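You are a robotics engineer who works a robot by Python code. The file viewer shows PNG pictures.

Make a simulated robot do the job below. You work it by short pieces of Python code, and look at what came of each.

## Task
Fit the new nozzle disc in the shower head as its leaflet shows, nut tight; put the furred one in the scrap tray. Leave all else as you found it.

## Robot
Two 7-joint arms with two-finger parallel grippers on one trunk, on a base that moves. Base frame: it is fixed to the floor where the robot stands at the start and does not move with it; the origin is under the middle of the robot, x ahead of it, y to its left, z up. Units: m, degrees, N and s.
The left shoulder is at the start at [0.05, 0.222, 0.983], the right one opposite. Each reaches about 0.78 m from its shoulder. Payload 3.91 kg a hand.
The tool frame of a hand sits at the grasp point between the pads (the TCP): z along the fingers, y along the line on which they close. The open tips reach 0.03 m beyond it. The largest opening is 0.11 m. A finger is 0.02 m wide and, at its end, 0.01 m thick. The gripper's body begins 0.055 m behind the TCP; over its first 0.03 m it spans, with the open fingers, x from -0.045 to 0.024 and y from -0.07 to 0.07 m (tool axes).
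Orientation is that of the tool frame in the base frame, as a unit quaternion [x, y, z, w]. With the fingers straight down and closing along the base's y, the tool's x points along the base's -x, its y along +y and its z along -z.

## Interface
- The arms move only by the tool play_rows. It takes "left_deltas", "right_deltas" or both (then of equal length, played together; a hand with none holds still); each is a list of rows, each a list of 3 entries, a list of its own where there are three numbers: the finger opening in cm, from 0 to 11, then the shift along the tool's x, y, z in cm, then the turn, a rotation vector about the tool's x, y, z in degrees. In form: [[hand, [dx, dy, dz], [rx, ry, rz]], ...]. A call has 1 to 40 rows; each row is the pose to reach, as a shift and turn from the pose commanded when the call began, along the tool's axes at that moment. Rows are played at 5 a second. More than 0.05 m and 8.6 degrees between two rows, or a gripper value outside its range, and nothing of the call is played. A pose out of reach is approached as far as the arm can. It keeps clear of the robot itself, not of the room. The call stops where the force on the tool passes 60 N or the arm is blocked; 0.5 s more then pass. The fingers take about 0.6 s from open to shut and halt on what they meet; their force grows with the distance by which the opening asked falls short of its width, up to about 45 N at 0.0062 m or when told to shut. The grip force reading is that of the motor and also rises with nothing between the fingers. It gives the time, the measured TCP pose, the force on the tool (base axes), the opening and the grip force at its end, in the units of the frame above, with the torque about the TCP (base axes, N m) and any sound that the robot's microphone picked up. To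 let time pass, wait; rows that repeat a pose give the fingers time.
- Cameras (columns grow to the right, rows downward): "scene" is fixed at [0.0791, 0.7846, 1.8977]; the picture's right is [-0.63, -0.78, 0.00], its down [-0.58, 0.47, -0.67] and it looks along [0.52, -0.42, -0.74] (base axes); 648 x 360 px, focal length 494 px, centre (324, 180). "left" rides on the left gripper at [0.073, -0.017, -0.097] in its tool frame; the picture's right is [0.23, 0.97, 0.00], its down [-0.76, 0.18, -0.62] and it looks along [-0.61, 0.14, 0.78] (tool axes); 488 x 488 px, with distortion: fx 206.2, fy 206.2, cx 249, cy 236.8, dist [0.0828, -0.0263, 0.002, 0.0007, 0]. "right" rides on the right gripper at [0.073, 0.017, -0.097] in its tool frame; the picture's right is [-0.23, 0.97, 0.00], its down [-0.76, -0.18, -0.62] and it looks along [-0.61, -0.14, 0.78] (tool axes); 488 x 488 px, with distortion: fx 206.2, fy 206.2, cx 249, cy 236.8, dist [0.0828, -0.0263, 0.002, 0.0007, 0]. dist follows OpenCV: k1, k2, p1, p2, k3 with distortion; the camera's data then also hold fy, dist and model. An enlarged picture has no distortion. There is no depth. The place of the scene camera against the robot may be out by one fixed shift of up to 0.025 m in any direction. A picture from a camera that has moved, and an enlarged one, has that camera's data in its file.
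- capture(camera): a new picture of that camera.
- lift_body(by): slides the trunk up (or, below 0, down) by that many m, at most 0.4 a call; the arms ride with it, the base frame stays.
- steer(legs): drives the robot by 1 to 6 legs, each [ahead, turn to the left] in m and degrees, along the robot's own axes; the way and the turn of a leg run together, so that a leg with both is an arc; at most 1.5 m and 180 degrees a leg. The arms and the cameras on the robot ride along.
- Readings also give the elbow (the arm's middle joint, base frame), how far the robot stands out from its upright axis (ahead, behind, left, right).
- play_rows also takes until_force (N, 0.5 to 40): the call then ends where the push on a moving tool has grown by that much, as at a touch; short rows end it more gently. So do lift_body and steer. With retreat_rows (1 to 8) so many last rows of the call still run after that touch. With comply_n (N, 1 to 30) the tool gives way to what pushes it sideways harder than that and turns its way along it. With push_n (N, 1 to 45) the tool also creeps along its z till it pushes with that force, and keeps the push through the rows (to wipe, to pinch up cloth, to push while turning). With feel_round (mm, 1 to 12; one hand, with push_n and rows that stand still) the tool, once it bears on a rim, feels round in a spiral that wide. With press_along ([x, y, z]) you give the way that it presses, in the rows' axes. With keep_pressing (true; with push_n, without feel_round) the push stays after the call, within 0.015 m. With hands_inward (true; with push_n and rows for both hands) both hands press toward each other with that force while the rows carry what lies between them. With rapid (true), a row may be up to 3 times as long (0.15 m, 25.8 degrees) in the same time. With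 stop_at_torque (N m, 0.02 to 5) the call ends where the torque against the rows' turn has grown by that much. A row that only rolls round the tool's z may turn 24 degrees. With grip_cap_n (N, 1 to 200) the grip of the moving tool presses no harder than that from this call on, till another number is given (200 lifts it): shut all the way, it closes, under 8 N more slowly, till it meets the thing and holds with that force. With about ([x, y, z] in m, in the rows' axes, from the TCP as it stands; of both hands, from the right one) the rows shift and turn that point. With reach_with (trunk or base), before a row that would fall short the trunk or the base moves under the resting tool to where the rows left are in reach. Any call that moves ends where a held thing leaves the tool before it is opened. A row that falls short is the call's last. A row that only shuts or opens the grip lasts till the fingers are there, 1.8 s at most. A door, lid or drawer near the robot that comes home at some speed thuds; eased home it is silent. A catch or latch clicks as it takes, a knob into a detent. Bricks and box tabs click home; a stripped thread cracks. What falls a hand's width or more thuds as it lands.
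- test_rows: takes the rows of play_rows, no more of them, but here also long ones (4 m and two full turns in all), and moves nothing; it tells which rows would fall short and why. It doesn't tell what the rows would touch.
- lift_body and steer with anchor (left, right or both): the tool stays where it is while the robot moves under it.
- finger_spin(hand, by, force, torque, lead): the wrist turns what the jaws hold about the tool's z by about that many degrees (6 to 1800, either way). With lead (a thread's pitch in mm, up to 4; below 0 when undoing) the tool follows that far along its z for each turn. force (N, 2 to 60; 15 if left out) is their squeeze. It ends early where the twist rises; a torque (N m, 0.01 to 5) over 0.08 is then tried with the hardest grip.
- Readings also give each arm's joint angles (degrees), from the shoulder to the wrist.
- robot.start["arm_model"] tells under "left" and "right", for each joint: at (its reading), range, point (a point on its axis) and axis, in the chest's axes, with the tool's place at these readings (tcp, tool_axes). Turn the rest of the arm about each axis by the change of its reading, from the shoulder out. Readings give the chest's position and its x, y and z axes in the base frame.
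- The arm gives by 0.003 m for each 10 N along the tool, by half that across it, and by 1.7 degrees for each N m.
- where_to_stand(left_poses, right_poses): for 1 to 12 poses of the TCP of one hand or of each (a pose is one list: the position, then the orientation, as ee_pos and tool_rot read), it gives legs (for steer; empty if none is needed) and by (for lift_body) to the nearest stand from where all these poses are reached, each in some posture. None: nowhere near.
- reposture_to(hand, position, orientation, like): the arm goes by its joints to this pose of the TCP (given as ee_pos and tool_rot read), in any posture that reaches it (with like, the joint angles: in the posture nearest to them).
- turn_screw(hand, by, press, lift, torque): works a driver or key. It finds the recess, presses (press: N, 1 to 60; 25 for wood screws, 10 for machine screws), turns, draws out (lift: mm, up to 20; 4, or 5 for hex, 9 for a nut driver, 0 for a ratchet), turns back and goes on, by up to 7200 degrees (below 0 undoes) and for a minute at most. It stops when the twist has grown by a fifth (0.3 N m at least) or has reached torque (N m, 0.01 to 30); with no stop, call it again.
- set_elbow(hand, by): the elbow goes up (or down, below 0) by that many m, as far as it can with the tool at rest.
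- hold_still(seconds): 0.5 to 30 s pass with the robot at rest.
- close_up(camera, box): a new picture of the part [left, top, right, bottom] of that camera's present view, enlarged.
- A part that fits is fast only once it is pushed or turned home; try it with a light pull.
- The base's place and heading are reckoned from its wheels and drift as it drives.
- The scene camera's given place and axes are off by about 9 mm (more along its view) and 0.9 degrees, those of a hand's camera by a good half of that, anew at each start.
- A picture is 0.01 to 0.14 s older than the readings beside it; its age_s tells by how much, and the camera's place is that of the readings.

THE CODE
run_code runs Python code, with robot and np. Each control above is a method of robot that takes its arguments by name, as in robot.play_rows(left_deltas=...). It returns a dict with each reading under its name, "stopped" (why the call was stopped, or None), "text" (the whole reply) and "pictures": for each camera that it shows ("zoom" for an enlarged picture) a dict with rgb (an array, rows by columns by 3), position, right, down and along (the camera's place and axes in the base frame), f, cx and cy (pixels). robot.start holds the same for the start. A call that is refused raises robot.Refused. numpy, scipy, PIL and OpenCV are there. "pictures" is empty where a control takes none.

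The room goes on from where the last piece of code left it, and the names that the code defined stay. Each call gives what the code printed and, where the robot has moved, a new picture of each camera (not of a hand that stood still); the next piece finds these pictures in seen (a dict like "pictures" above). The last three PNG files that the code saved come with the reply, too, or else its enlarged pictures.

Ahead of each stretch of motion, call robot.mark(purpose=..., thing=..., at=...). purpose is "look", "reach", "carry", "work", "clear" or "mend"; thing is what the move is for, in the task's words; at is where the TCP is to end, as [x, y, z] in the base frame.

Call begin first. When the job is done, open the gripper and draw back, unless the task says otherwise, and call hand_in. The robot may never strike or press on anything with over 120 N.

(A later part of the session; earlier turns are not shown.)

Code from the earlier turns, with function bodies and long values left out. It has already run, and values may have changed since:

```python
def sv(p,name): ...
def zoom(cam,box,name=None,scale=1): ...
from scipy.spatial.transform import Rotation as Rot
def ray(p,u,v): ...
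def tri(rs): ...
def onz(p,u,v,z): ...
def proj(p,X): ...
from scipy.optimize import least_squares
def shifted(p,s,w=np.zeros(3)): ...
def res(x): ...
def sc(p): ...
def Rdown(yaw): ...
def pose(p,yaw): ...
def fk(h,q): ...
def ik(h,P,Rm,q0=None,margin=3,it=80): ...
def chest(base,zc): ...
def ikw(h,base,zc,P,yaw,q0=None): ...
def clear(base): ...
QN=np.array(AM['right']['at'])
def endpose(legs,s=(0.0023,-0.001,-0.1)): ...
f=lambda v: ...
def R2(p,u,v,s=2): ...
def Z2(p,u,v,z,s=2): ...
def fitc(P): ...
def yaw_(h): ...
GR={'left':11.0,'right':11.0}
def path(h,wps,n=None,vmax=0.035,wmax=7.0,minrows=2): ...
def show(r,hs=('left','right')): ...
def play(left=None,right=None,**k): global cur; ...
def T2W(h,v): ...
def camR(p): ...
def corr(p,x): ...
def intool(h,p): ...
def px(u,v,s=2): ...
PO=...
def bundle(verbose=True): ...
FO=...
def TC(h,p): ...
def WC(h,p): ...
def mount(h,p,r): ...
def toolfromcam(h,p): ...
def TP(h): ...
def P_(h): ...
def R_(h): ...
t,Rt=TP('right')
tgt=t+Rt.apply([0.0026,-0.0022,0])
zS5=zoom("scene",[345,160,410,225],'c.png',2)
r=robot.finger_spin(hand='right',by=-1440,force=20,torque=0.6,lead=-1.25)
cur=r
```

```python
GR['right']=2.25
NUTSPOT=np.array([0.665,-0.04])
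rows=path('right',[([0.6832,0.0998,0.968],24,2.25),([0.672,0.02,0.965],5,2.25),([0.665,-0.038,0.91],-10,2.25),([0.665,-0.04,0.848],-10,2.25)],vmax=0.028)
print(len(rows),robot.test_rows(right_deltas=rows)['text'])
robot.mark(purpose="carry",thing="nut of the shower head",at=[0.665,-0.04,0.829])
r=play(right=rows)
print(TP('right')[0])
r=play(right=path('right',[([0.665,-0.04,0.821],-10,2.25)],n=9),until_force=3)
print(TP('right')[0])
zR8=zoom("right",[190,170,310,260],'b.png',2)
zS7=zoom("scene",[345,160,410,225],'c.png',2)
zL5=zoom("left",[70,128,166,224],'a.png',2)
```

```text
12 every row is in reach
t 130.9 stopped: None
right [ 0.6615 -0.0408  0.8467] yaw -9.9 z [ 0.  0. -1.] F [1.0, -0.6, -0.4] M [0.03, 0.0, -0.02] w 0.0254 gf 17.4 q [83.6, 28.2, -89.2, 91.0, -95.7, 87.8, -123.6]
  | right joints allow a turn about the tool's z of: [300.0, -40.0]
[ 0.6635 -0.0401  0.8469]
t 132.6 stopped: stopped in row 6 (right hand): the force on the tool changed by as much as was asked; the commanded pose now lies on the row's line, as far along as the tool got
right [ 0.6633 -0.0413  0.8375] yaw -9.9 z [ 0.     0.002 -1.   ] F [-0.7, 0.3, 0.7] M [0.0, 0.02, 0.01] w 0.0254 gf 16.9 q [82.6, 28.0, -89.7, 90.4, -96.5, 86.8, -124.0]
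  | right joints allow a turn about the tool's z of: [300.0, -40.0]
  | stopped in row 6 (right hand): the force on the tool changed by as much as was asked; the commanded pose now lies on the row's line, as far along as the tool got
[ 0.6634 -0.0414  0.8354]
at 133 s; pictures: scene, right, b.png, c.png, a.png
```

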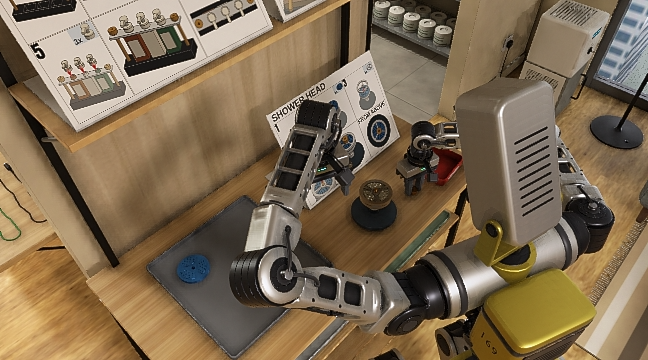

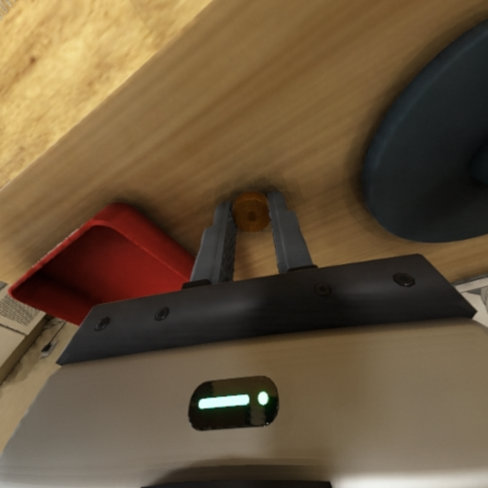

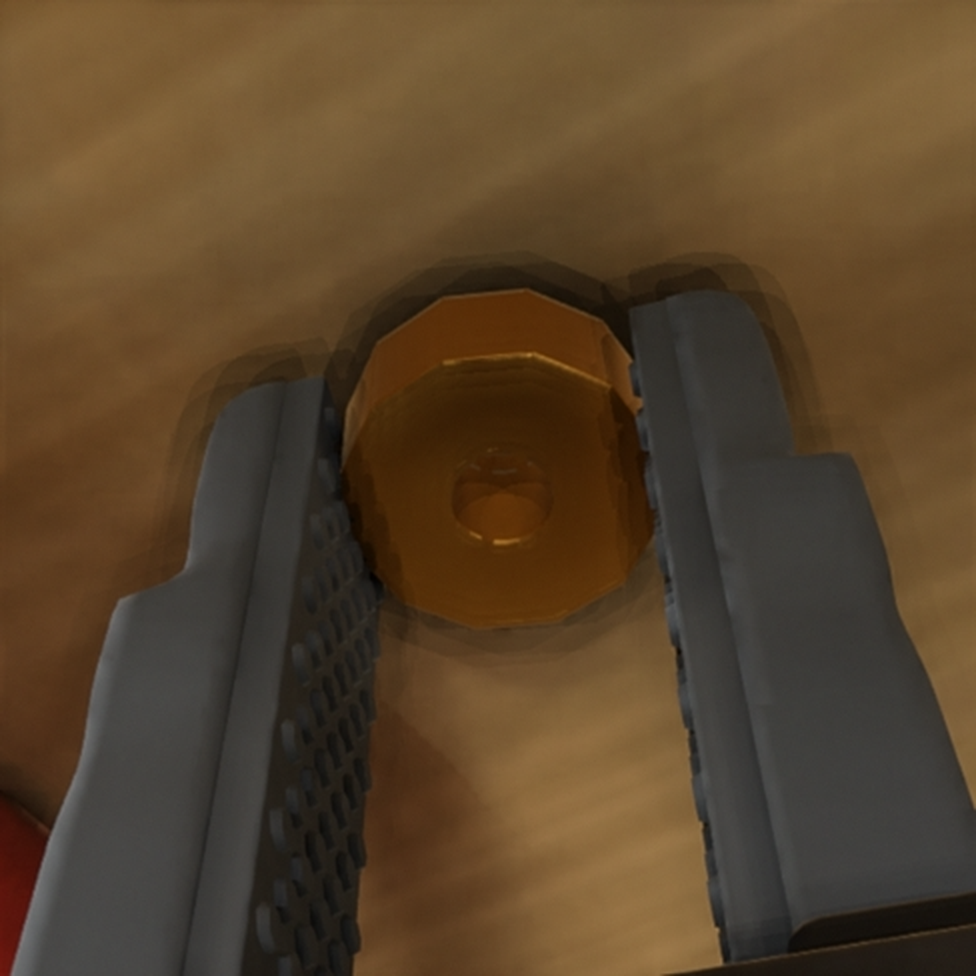

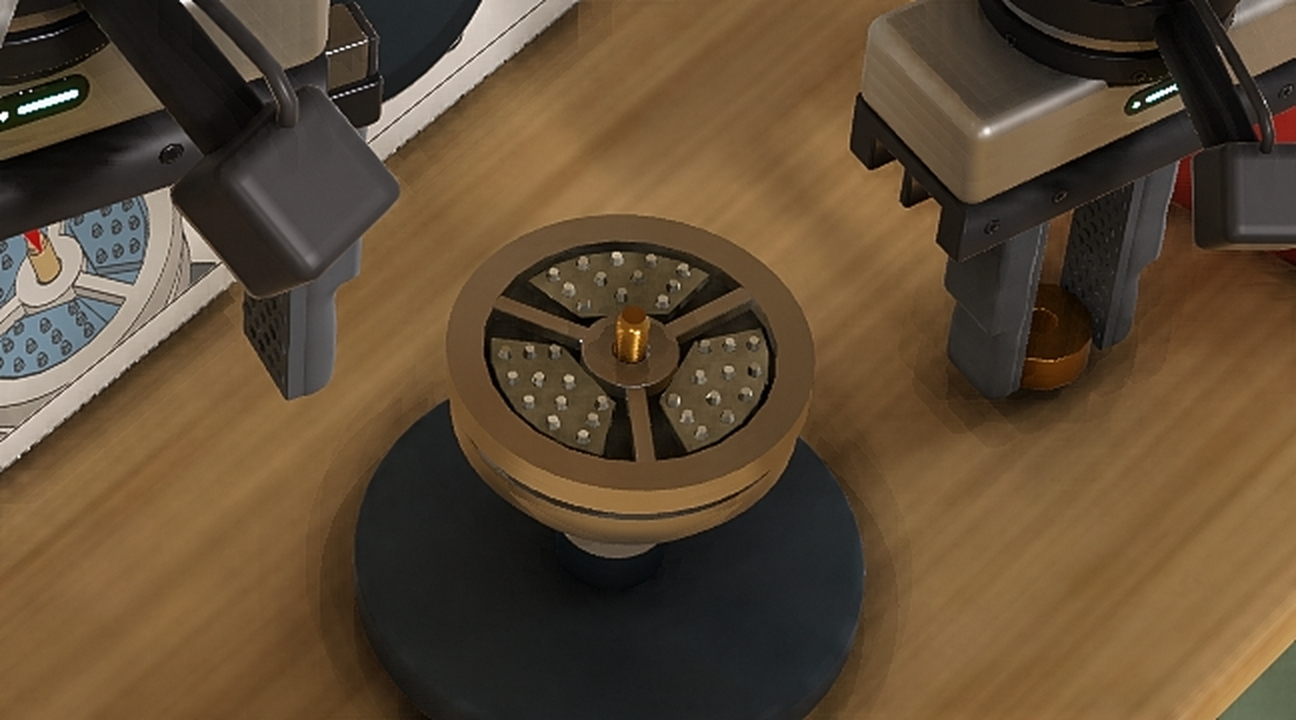

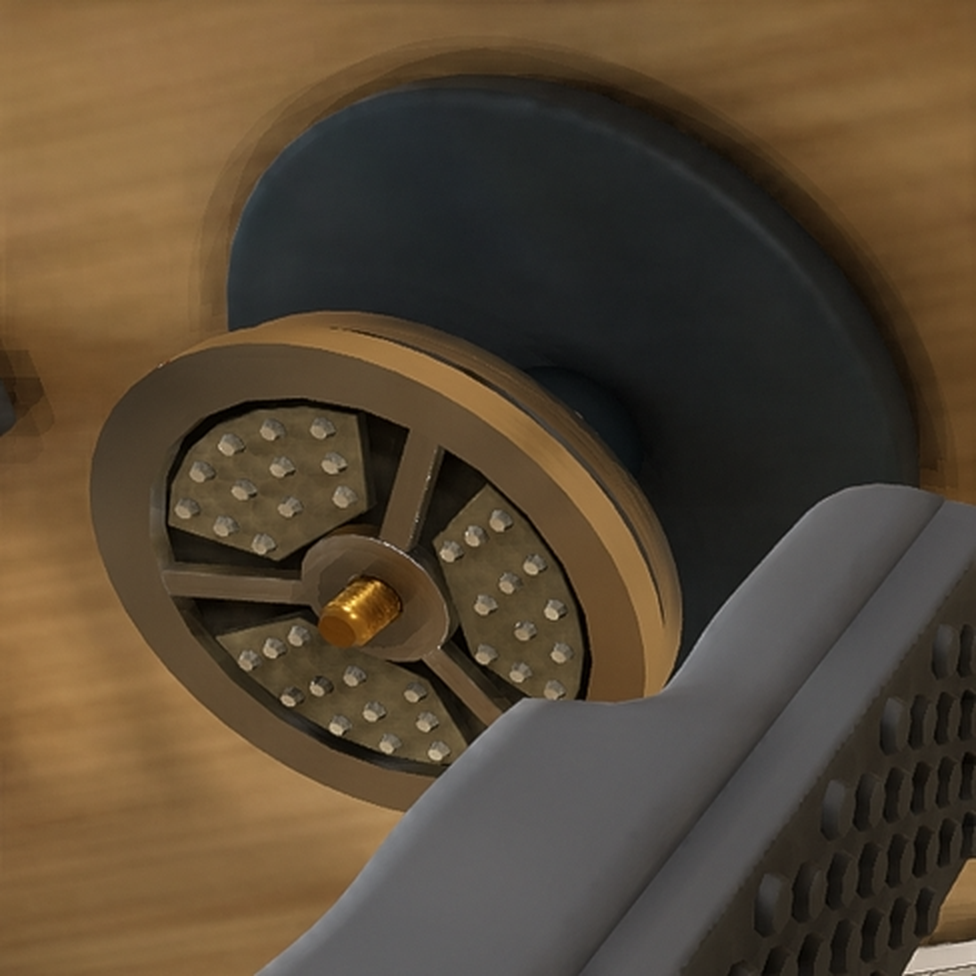

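```python
NUTPOSE=TP('right'); 
t=NUTPOSE[0]
rows=[[4.0,[0,0,0],[0,0,0]]]; GR['right']=4.0
rows+=path('right',[(t+[0,0,0.04],-10,4.5),([0.66,-0.075,0.94],-15,7),([0.655,-0.10,0.975],-20,9)])
robot.mark(purpose="clear",thing="nut of the shower head",at=[0.655,-0.10,0.975])
r=play(right=rows)
rows=path('left',[([0.67,0.16,1.04],-30,11),([0.683,0.0994,0.965],-35,11)])
print(robot.test_rows(left_deltas=rows)['text'])
base=tuple(cur['robot x, y, heading']); zc=cur['chest position'][2]
qa=np.array(cur['left_joint angles'])
c,Rc=chest(base,zc)
for P,yw in (([0.64,0.22,1.08],-30),([0.66,0.16,1.05],-35)):
    qb,e,el=ikw('left',base,zc,P,yw,QN); print(qb.round(0),e,el)
    for s in np.linspace(0,1,11):
        p,Rm,pts,_=fk('left',qa+(qb-qa)*s); print('  ',(Rc@p+c).round(3),(Rc@pts[3]+c).round(2),(Rc@pts[5]+c).round(2))
```

```text
t 134.7 stopped: None
right [ 0.6544 -0.1018  0.9797] yaw -20.1 z [ 0.004 -0.001 -1.   ] F [-1.2, 0.2, -0.5] M [0.0, -0.03, 0.0] w 0.0902 gf 0.1 q [95.8, 35.5, -81.3, 90.2, -85.3, 101.7, -120.9]
  | right joints allow a turn about the tool's z of: [290.0, -50.0]
left hand would fall short: row 9, 10, 11, 12, 13 (row 9: joint 1, 2 at its end (1 is at the shoulder); short by 0.03 m and 2.0 degrees; another posture of the arm reaches the last pose; with reach_with the robot looks for a place from which the rows are in reach)
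[ 107.   39.  -73.  107.  -68.  112. -120.] 1.0975985897679951e-05 [0.6223 0.4843 1.1553]
   [0.605 0.36  1.152] [0.44 0.59 1.28] [0.6  0.36 1.34]
   [0.612 0.407 1.15 ] [0.42 0.63 1.24] [0.61 0.43 1.34]
   [0.617 0.44  1.135] [0.41 0.65 1.19] [0.61 0.49 1.32]
   [0.625 0.454 1.112] [0.42 0.67 1.15] [0.62 0.52 1.29]
   [0.635 0.447 1.088] [0.44 0.67 1.1 ] [0.64 0.53 1.26]
   [0.646 0.422 1.07 ] [0.47 0.66 1.07] [0.67 0.52 1.23]
   [0.655 0.384 1.061] [0.51 0.63 1.06] [0.69 0.48 1.22]
   [0.659 0.339 1.059] [0.55 0.6  1.06] [0.7  0.42 1.23]
   [0.656 0.293 1.064] [0.59 0.57 1.08] [0.69 0.35 1.24]
   [0.649 0.252 1.071] [0.61 0.53 1.11] [0.67 0.29 1.26]
   [0.64 0.22 1.08] [0.62 0.48 1.16] [0.64 0.22 1.27]
[ 101.   29.  -74.   98.  -76.  110. -125.] 8.969099803188938e-05 [0.6407 0.4295 1.1382]
   [0.605 0.36  1.152] [0.44 0.59 1.28] [0.6  0.36 1.34]
   [0.618 0.41  1.148] [0.42 0.63 1.24] [0.61 0.44 1.34]
   [0.629 0.445 1.129] [0.42 0.66 1.18] [0.62 0.5  1.31]
   [0.642 0.458 1.1  ] [0.43 0.67 1.13] [0.64 0.53 1.27]
   [0.658 0.447 1.071] [0.45 0.66 1.09] [0.67 0.54 1.24]
   [0.673 0.414 1.048] [0.49 0.65 1.05] [0.7  0.51 1.21]
   [0.685 0.365 1.035] [0.53 0.62 1.04] [0.72 0.46 1.19]
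   [0.688 0.309 1.032] [0.58 0.58 1.04] [0.73 0.39 1.2 ]
   [0.684 0.252 1.036] [0.61 0.53 1.06] [0.73 0.32 1.21]
   [0.672 0.201 1.043] [0.63 0.48 1.09] [0.7  0.23 1.23]
   [0.66 0.16 1.05] [0.64 0.43 1.14] [0.66 0.16 1.24]
at 135 s; pictures: scene, right
```

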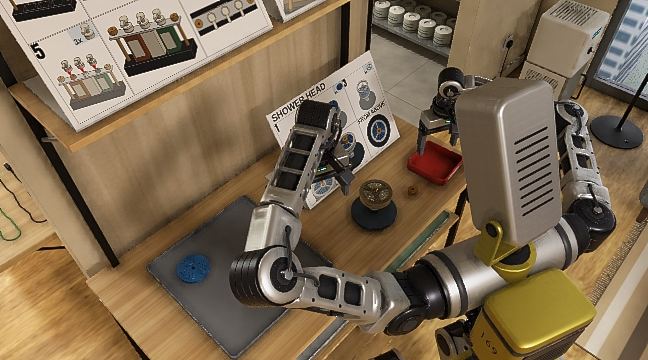

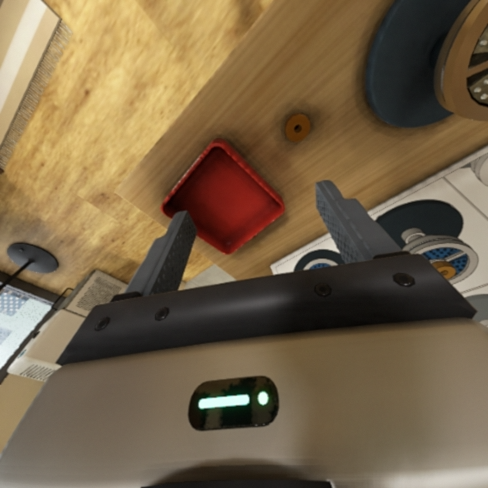

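```python
P=[0.672,0.125,1.03]
qb,e,el=ikw('left',base,zc,P,-35,QN); print(qb.round(0))
robot.mark(purpose="reach",thing="spoked ring of the shower head",at=P)
r=robot.reposture_to(hand='left',position=P,orientation=list(map(float,Rdown(-35).as_quat())),like=list(map(float,qb))); cur=r; show(r,['left'])
t,Rt=TP('left'); print(t,Rt.as_matrix()[:,2])
def zoomat(h,X,half,name,scale=2):
    p=robot.capture(camera=h)['pictures'][h]
    u,v=proj(WC(h,p) if h!='scene' else sc(p),X)[0]
    return zoom(h,[round(u-half),round(v-half),round(u+half),round(v+half)],name,scale)
zL6=zoomat('left',[0.683,0.0994,0.89],50,'a.png')
```

```text
[ 100.   23.  -76.   92.  -80.  107. -127.]
Traceback (most recent call last):
  File "code26", line 5, in <module>
    r=robot.reposture_to(hand='left',position=P,orientation=list(map(float,Rdown(-35).as_quat())),like=list(map(float,qb))); cur=r; show(r,['left'])
Refused: it found no way there; nothing moved
at 135 s; pictures: scene
```

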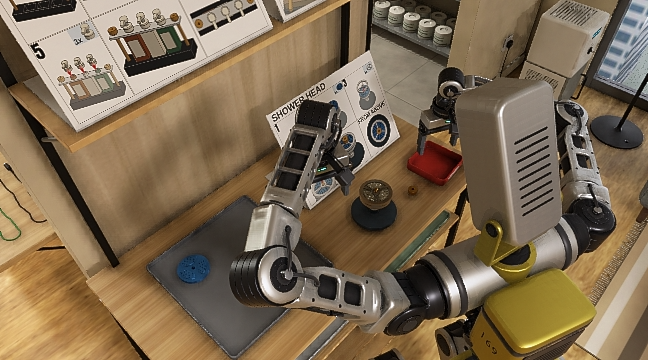

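```python
def zoomat(h,X,half,name,scale=2):
    p=robot.capture(camera=h)['pictures'][h]
    u,v=proj(WC(h,p) if h!='scene' else sc(p),X)[0]
    return zoom(h,[round(u-half),round(v-half),round(u+half),round(v+half)],name,scale)
for P,yw in (([0.66,0.20,1.06],-30),([0.65,0.27,1.08],-25),([0.65,0.33,1.10],-20)):
    qb,e,el=ikw('left',base,zc,P,yw,QN); print(P,qb.round(0))
    robot.mark(purpose="reach",thing="spoked ring of the shower head",at=P)
    try:
        r=robot.reposture_to(hand='left',position=P,orientation=list(map(float,Rdown(yw).as_quat())),like=list(map(float,qb))); cur=r; show(r,['left']); break
    except robot.Refused as ex: print(ex)
t,Rt=TP('left'); print(t,Rt.as_matrix()[:,2])
zL6=zoomat('left',[0.683,0.0994,0.89],50,'a.png')
```

```text
[0.66, 0.2, 1.06] [ 102.   35.  -72.  103.  -74.  112. -122.]
t 138.8 stopped: None
left [0.6601 0.2004 1.0599] yaw -30.1 z [-0.001  0.002 -1.   ] F [-0.2, 0.0, 0.3] M [0.0, -0.02, 0.02] w 0.1105 gf 0.1 q [102.6, 35.3, -72.8, 102.2, -73.8, 111.3, -122.2]
[0.6601 0.1997 1.0595] [ 0.0002  0.002  -1.    ]
at 139 s; pictures: scene, left, a.png
```

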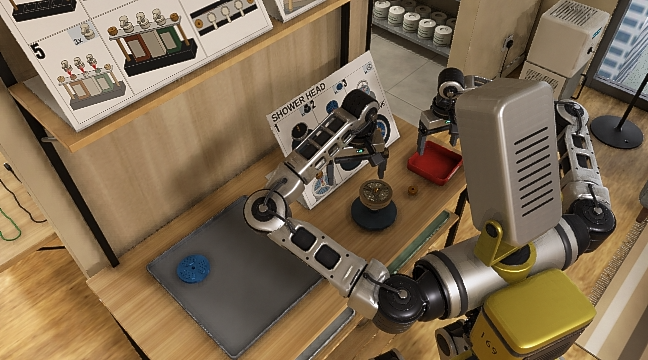

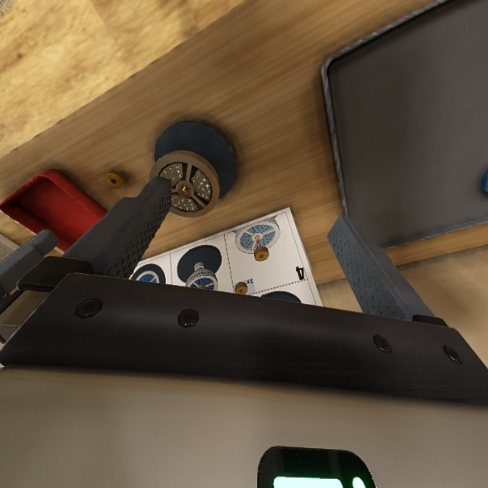

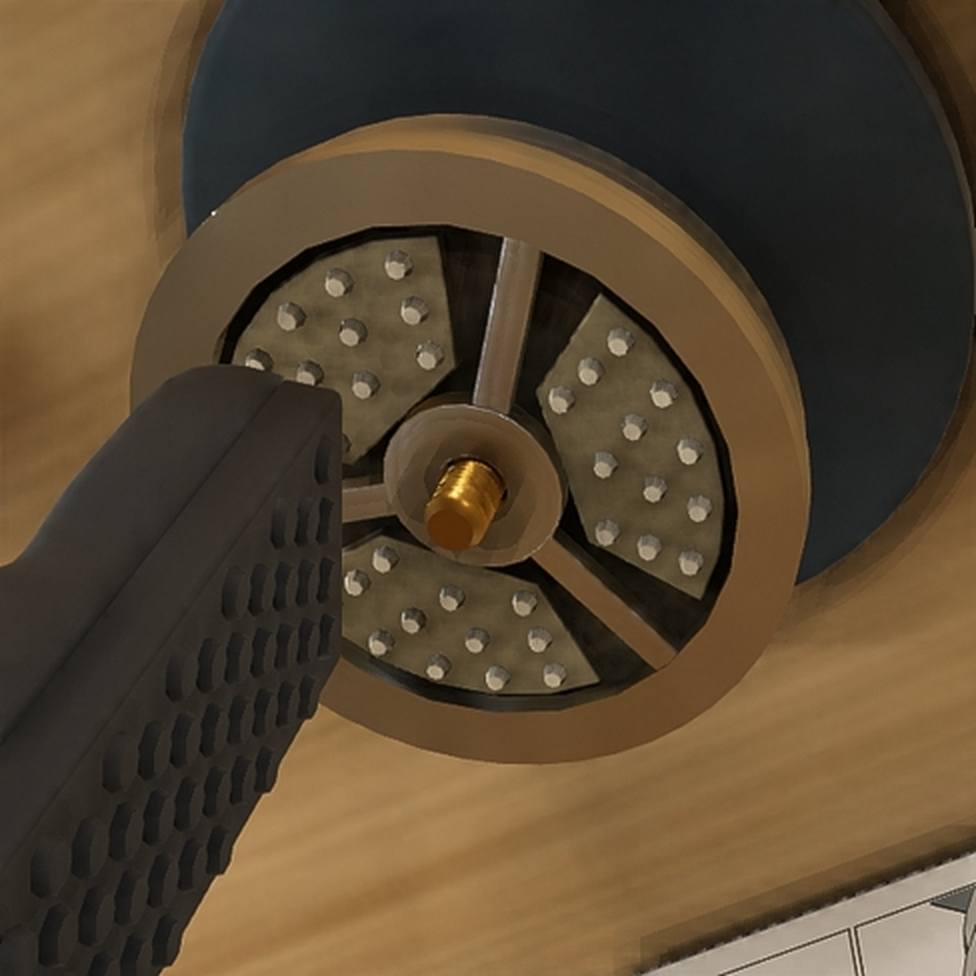

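```python
tgt=[0.683,0.0994,0.945]
robot.mark(purpose="reach",thing="spoked ring of the shower head",at=tgt)
rows=path('left',[([0.68,0.11,0.99],-35,11),(tgt,-35,11)])
print(robot.test_rows(left_deltas=rows)['text'])
r=play(left=rows)
t,Rt=TP('left'); print(t,Rt.as_matrix()[:,2])
zL7=zoomat('left',[0.683,0.0994,0.89],72,'a.png')
zR9=zoom('right',[400,0,488,130],'b.png')
zS8=zoom("scene",[345,160,410,225],'c.png',2)
```

```text
every row is in reach
t 140.4 stopped: None
left [0.683  0.0996 0.9458] yaw -34.4 z [ 0.001  0.004 -1.   ] F [-0.4, 0.2, 1.1] M [-0.04, 0.0, 0.05] w 0.1105 gf 0.1 q [97.0, 20.0, -88.5, 90.2, -83.5, 93.9, -127.5]
  | left joints allow a turn about the tool's z of: [40.0, -300.0]
[0.6808 0.0989 0.9452] [ 0.0018  0.0024 -1.    ]
at 140 s; pictures: scene, left, a.png, b.png, c.png
```

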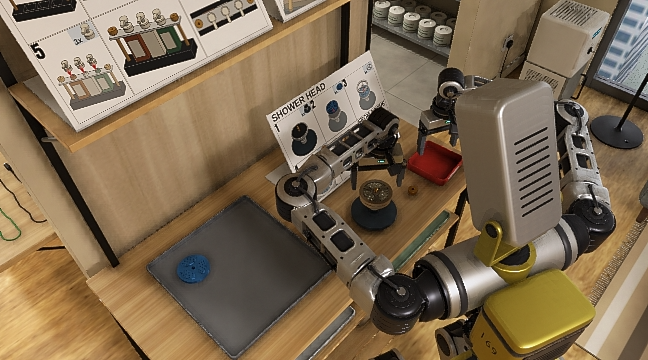

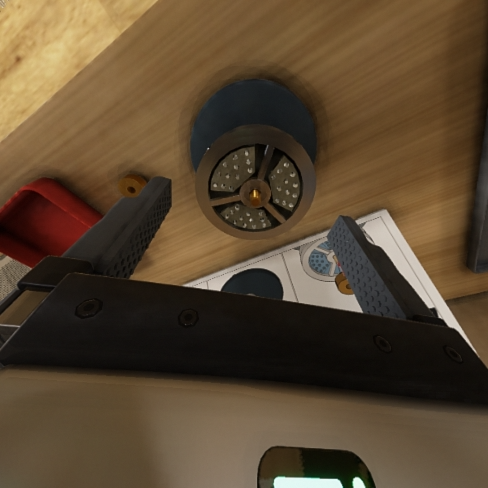

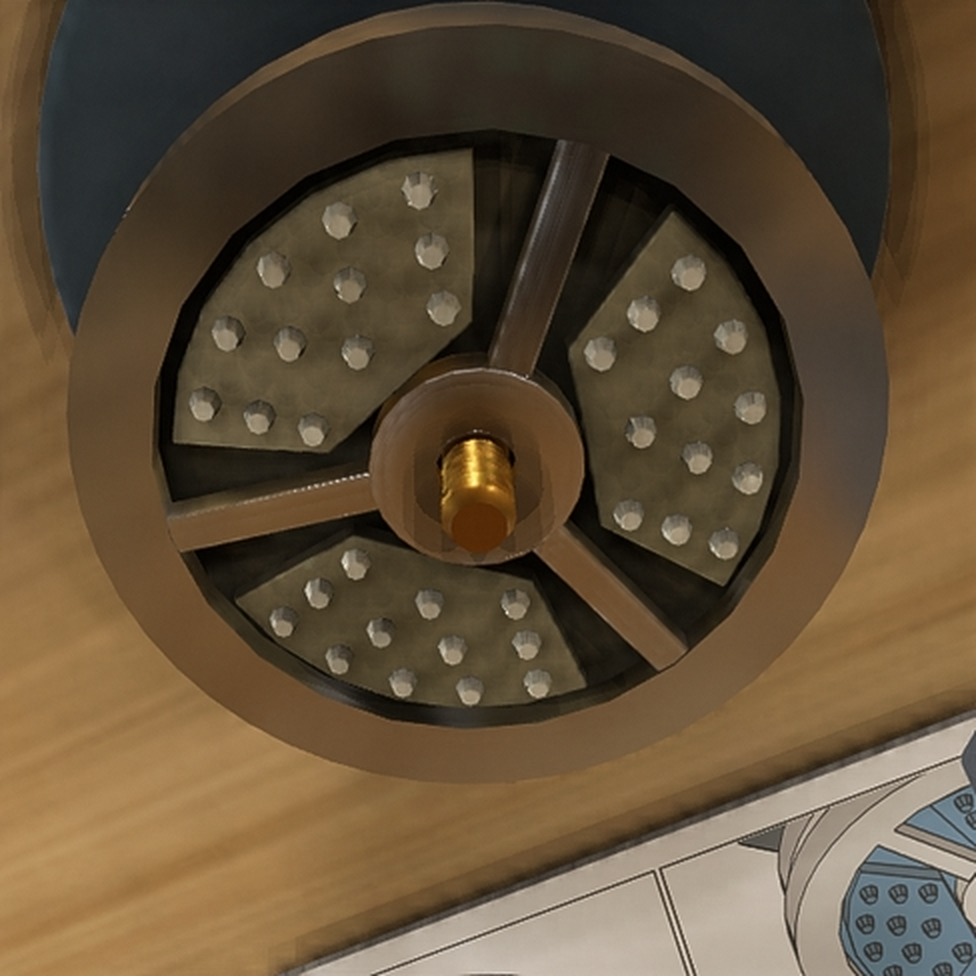

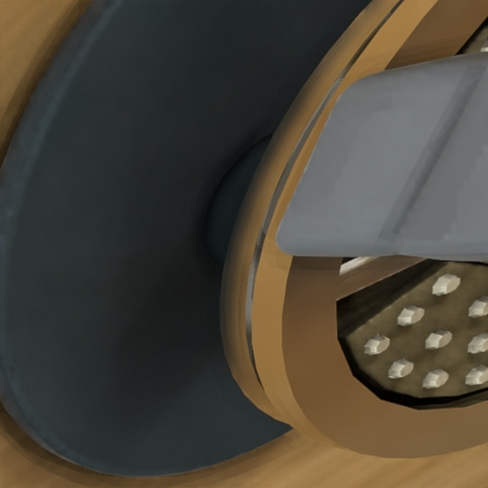

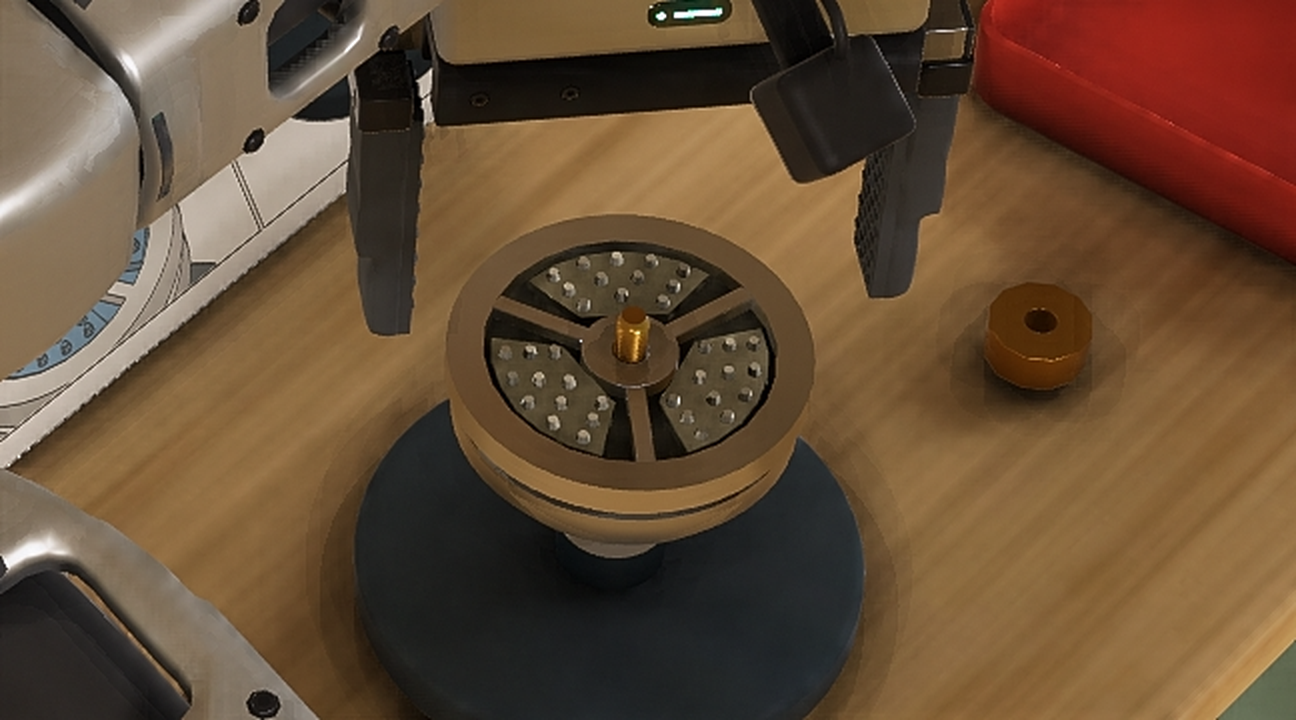

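```python
import inspect
PO['c1']+=[('left',zL6,px(438,237)),('left',zL7,px(472,149))]
PO['c2']+=[('left',zL6,px(600,293)),('left',zL7,px(673,211))]
PO['c3']+=[('left',zL7,px(174,442))]
PO['c4']+=[('left',zL6,px(698,599)),('left',zL7,px(724,586))]
PO['n1']+=[('left',zL6,px(397,267)),('left',zL7,px(418,193))]
PO['n2']+=[('left',zL6,px(689,565)),('left',zL7,px(725,547))]
PO['n3']+=[('left',zL6,px(553,679)),('left',zL7,px(538,686))]
PO['n4']+=[('left',zL7,px(282,624))]
PO['stud']=[('left',zL5,px(336,631)),('left',zL6,px(449,531)),('left',zL7,px(478,529))]
def bundle(verbose=True):
    names=list(PO); pics=[]
    for n in names:
        for h,p,uv in PO[n]:
            if not any(np.allclose(p['position'],a,atol=1e-5) for a in pics): pics.append(np.array(p['position']))
    idx=lambda p:[i for i,a in enumerate(pics) if np.allclose(p['position'],a,atol=1e-5)][0]
    X0=np.array([tri([ray(p,*uv) for h,p,uv in PO[n]])[0] for n in names]); npc=len(pics)
    def res(x):
        C={'right':x[:6],'left':x[6:12]}; hw,dz,dy=x[12:15]; E=x[15:15+6*npc].reshape(-1,6); X=x[15+6*npc:].reshape(-1,3); r=[]
        for h,p,w,sy,sx,uv,sg in FO:
            o,d=ray(corr(intool(h,p),C[h]),*uv); r+=list(np.cross(np.array([sx*hw,sy*(w/2+dy),0.03+dz])-o,d)/sg)
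        for i,n in enumerate(names):
            for h,p,uv in PO[n]:
                o,d=ray(corr(p,C[h]+E[idx(p)]),*uv); r+=list(np.cross(X[i]-o,d)/1.8e-4)
        for h in C: r+=list(C[h][:3]/0.003)+list(C[h][3:]/0.006)
        r+=[(hw-0.009)/0.002,dz/0.0007,dy/0.0005]+list((E/np.array([8e-4]*3+[0.002]*3)).ravel())
        return r
    s=least_squares(res,np.r_[np.zeros(12),0.009,0,0,np.zeros(6*npc),X0.ravel()],x_scale=1e-3)
    x=s.x; X=dict(zip(names,x[15+6*npc:].reshape(-1,3))); E=x[15:15+6*npc].reshape(-1,6)
    sd=np.sqrt(np.diag(np.linalg.inv(s.jac.T@s.jac)))
    if verbose:
        print('cost',s.cost,'R',x[:6],'L',x[6:12],'fing',x[12:15]); print('sd',sd[:15])
        for i,n in enumerate(names): print(n,X[n],sd[15+6*npc+3*i:][:3])
    global EP; EP=lambda p:E[idx(p)]
    return {'right':x[:6],'left':x[6:12]},X
CAL,XP=bundle()
W7=corr(zL7,CAL['left']+EP(zL7)); t7,R7=toolfromcam('left',corr(zL7,EP(zL7))); print(t7,R7[:,2], R7.T@(XP['stud']-t7))
ring7=[(480,25),(68,420),(480,784),(889,410),(200,120),(770,130),(200,690),(770,675),(110,250),(860,250)]
for z in (0.889,0.891,0.893,0.895): print(z,fitc([Z2(W7,*p,z) for p in ring7]))
hub7=[(372,470),(480,368),(583,465),(480,565),(405,395),(555,395),(405,538),(555,535)]
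for z in (0.893,0.895,0.897): print('hub',z,fitc([Z2(W7,*p,z) for p in hub7]))
for z in (0.880,0.883,0.886): print('skirt',z,np.linalg.norm(Z2(W7,485,2,z)[:2]-XP['stud'][:2]))
```

```text
cost 36.525505566717555 R [-0.002   0.0007 -0.005   0.005   0.0012  0.004 ] L [-0.0058 -0.0031  0.0058 -0.0017  0.0041 -0.0027] fing [ 0.0096 -0.0001  0.0007]
sd [0.0005 0.0007 0.0009 0.0036 0.0034 0.0022 0.0004 0.0006 0.0007 0.003  0.0025 0.0015 0.0001 0.0007 0.0002]
nut [0.6818 0.0993 0.9089] [0.0006 0.0006 0.0013]
c1 [0.6503 0.1102 0.8894] [0.0005 0.0005 0.0013]
c2 [0.6628 0.1271 0.8904] [0.0005 0.0005 0.0013]
c3 [0.6673 0.0689 0.8904] [0.0006 0.0007 0.0013]
c4 [0.707  0.1215 0.8912] [0.0006 0.0006 0.0013]
n1 [0.6517 0.1042 0.8913] [0.0005 0.0006 0.0013]
n2 [0.7011 0.1229 0.8919] [0.0006 0.0005 0.0013]
n3 [0.712  0.0964 0.8922] [0.0007 0.0006 0.0013]
n4 [0.6926 0.0705 0.8916] [0.0006 0.0007 0.0013]
stud [0.6819 0.099  0.9044] [0.0007 0.0006 0.0014]
[0.6826 0.0994 0.9447] [ 0.0027  0.0025 -1.    ] [ 0.0004 -0.0008  0.0403]
0.889 (array([0.6836, 0.099 ]), np.float64(0.04620914986188186), np.float64(0.00034223797244113533))
0.891 (array([0.6826, 0.0993]), np.float64(0.045576851648061495), np.float64(0.0003375549938681905))
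0.893 (array([0.6816, 0.0996]), np.float64(0.044944553434238), np.float64(0.0003328720152952482))
0.895 (array([0.6806, 0.0999]), np.float64(0.044312255220411004), np.float64(0.0003281890367222865))
hub 0.893 (array([0.6813, 0.0996]), np.float64(0.01187280562536848), np.float64(0.00015378546339045655))
hub 0.895 (array([0.6803, 0.0999]), np.float64(0.011705774178484025), np.float64(0.00015162194709347957))
hub 0.897 (array([0.6794, 0.1002]), np.float64(0.011538742731610188), np.float64(0.00014945843079650377))
skirt 0.88 0.04483029994738749
skirt 0.883 0.04538339902222419
skirt 0.886 0.045936784948296935
at 140 s; pictures: none, as the robot has not moved
```

```python
def rel(h,dw,g,n,dR=None):
    """shift dw given in base axes, from the commanded pose; eased"""
    Rt=R_(h); d=Rt.inv().apply(dw)*100; rv=np.zeros(3) if dR is None else np.array(dR,float)
    u=np.arange(1,n+1)/n; u=0.55*u+0.45*(3*u**2-2*u**3)
    return [[float(GR[h]+(g-GR[h])*s),[float(x) for x in d*s],[float(x) for x in rv*s]] for s in u]
dw=np.r_[XP['nut'][:2]-t7[:2],-0.029]; print(dw)
rows=rel('left',dw,10.0,4)
robot.mark(purpose="reach",thing="spoked ring of the shower head",at=[0.682,0.0993,0.9157])
r=play(left=rows)
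zS9=zoom("scene",[345,160,410,225],'c.png',2)
zR10=zoom('right',[400,0,488,130],'b.png',2)
zL8=zoom('left',[175,115,335,275],'a.png',2); print(TP('left')[0])
```

```text
[-0.0008 -0.0001 -0.029 ]
t 141.9 stopped: None
left [0.6835 0.0996 0.9166] yaw -34.8 z [-0.003 -0.003 -1.   ] F [-0.5, 0.3, -0.3] M [-0.02, -0.05, 0.02] w 0.0994 gf 0.1 q [94.0, 20.4, -90.1, 91.0, -86.0, 91.0, -127.8]
  | left joints allow a turn about the tool's z of: [40.0, -300.0]
[0.683  0.0978 0.9155]
at 142 s; pictures: scene, left, c.png, b.png, a.png
```

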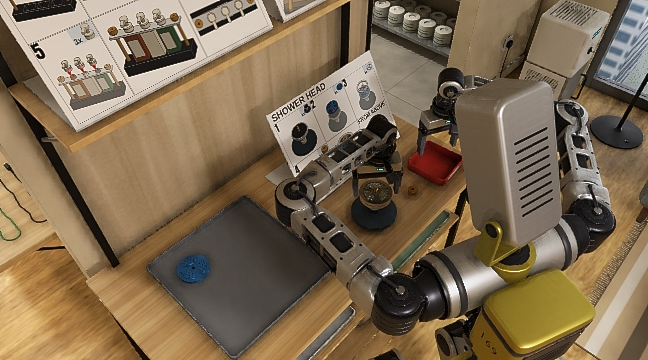

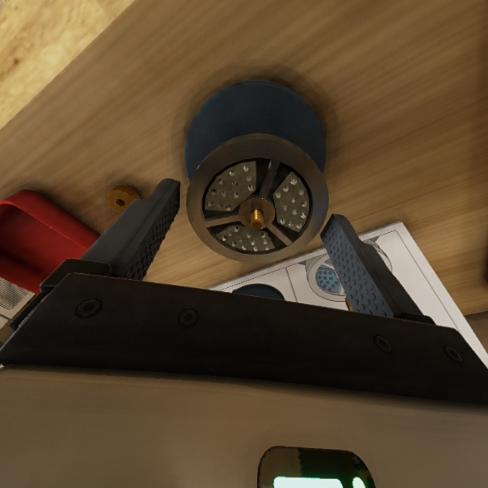

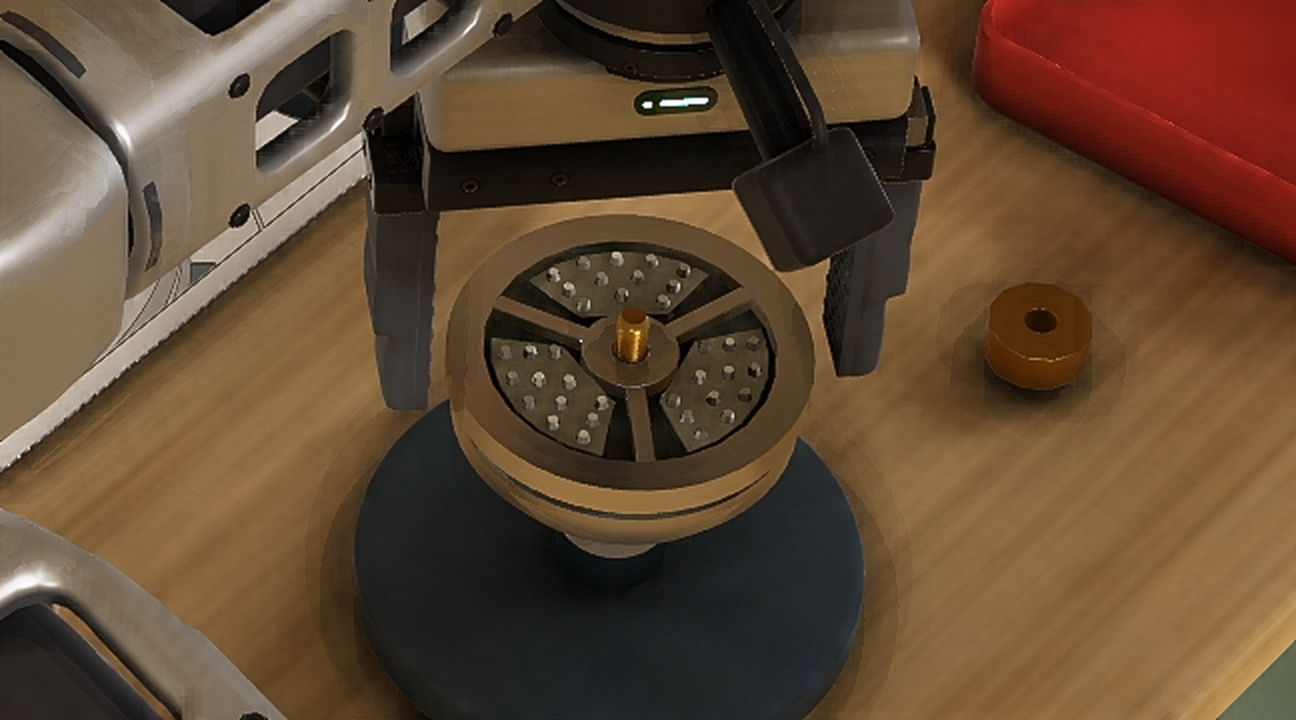

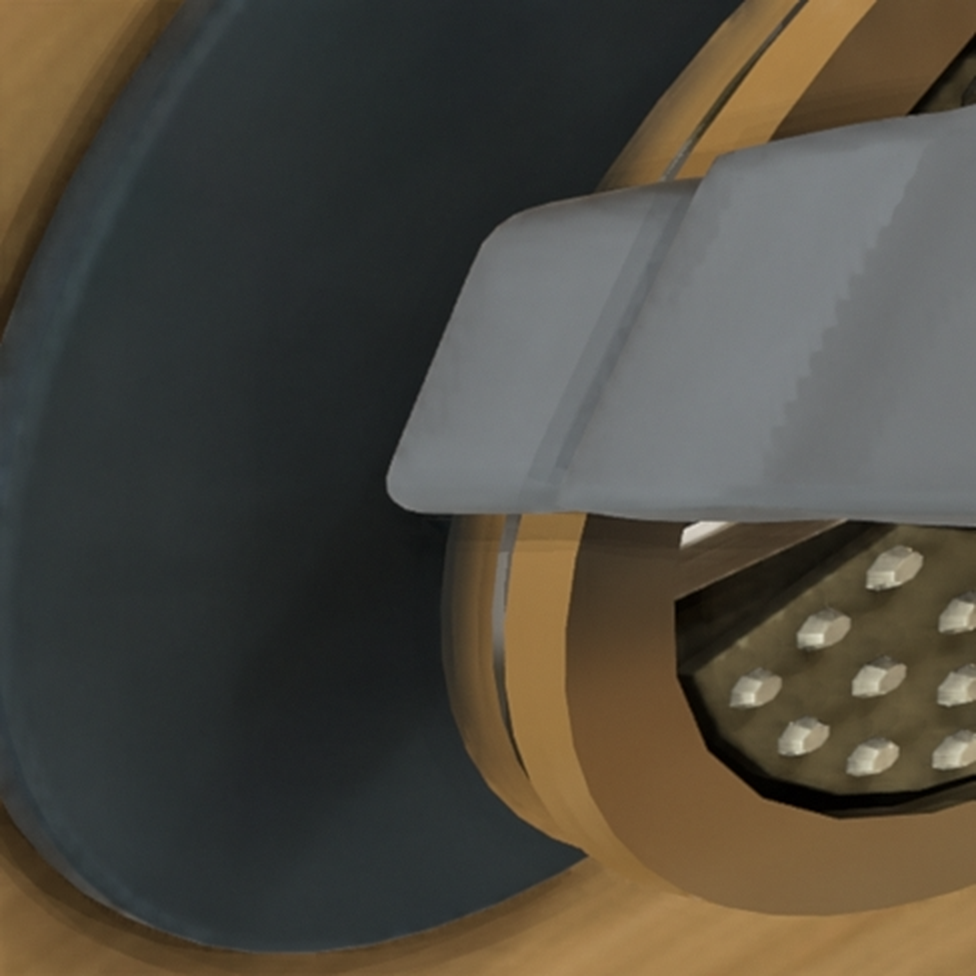

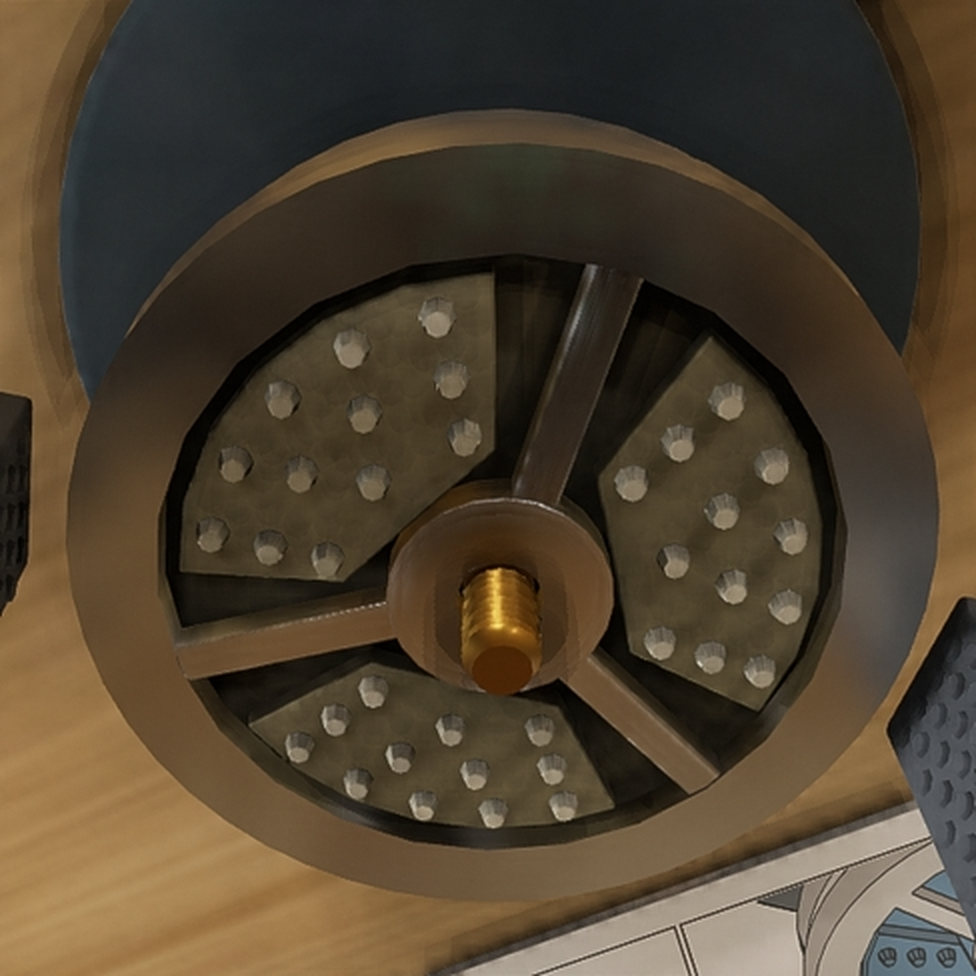

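```python
ring8=[(520,143),(67,530),(520,902),(939,520),(250,205),(780,225),(200,790),(810,800),(105,370),(900,360)]
T8=TC('left',zL8)
for z in (0.021,0.022,0.023,0.024): print(z,fitc([Z2(T8,*p,z) for p in ring8]))
# PnP of the known disc points in the tool frame
def pnp(T,pairs):
    X=np.array([XP[k] for k,_ in pairs]); c=X.mean(0)
    def res(x):
        Y=Rot.from_rotvec(x[3:]).apply(Rdown(-35).inv().apply(X-c))+x[:3]
        return np.concatenate([np.cross(Y[i]-ray(T,*px(*uv))[0],ray(T,*px(*uv))[1]) for i,(_,uv) in enumerate(pairs)])*1e3
    s=least_squares(res,[0,0,0.025,0,0,0],x_scale=1e-3); x=s.x
    return (lambda W:Rot.from_rotvec(x[3:]).apply(Rdown(-35).inv().apply(np.array(W)-c))+x[:3]),np.degrees(x[3:]),np.abs(s.fun).max()
f,w,e=pnp(T8,[('c1',(493,272)),('c2',(711,333)),('c3',(180,571)),('c4',(758,712)),('n1',(435,322)),('n2',(760,675)),('n3',(563,809)),('n4',(298,749)),('stud',(502,670))])
print(w,e,f([0.6818,0.0993,0.8926]),f(XP['stud']))
```

```text
0.021 (array([ 0.0028, -0.0006]), np.float64(0.044140774271205954), np.float64(0.00068512989827641))
0.022 (array([ 0.0022, -0.0004]), np.float64(0.044536464591927234), np.float64(0.0006912715954636643))
0.023 (array([ 0.0016, -0.0003]), np.float64(0.04493215491264857), np.float64(0.000697413292650921))
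0.024 (array([ 0.001 , -0.0001]), np.float64(0.045327845233369864), np.float64(0.0007035549898381782))
[-0.311  -0.1489  0.2974] 0.3477525254807906 [ 0.0012 -0.0006  0.0232] [ 0.001  -0.0008  0.0113]
at 142 s; pictures: none, as the robot has not moved
```

```python
robot.mark(purpose="reach",thing="spoked ring of the shower head",at=[0.682,0.0993,0.9157])
r=play(left=[[8.4,[0.08,-0.04,0],[0,0,0]]]*2,grip_cap_n=20)
zL9=zoom('left',[175,115,335,275],'b.png',2); RINGPOSE=TP('left'); print(RINGPOSE[0])
robot.mark(purpose="carry",thing="spoked ring of the shower head",at=[0.682,0.0993,0.948])
r=play(left=rel('left',[0,0,0.032],8.4,5),until_force=8)
zL10=zoom('left',[175,115,335,275],'a.png',2); print(TP('left')[0])
zS10=zoom("scene",[345,160,410,225],'c.png',2)
```

```text
t 143.0 stopped: None
left [0.6818 0.0997 0.9166] yaw -34.8 z [-0.003 -0.003 -1.   ] F [0.4, -0.1, -0.2] M [-0.03, 0.01, 0.03] w 0.0882 gf 17.2 q [94.0, 20.6, -90.0, 91.3, -86.0, 91.0, -127.7]
  | left joints allow a turn about the tool's z of: [40.0, -300.0]
[0.6821 0.0985 0.9163]
t 144.7 stopped: None
left [0.6813 0.0996 0.9492] yaw -34.8 z [-0.003 -0.003 -1.   ] F [-0.1, 0.7, -1.7] M [0.02, -0.01, -0.02] w 0.0882 gf 17.0 q [96.9, 20.3, -87.9, 90.3, -83.3, 94.3, -128.0]
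  | left joints allow a turn about the tool's z of: [40.0, -320.0]
[0.6819 0.0986 0.9488]
at 145 s; pictures: scene, left, b.png, a.png, c.png
```

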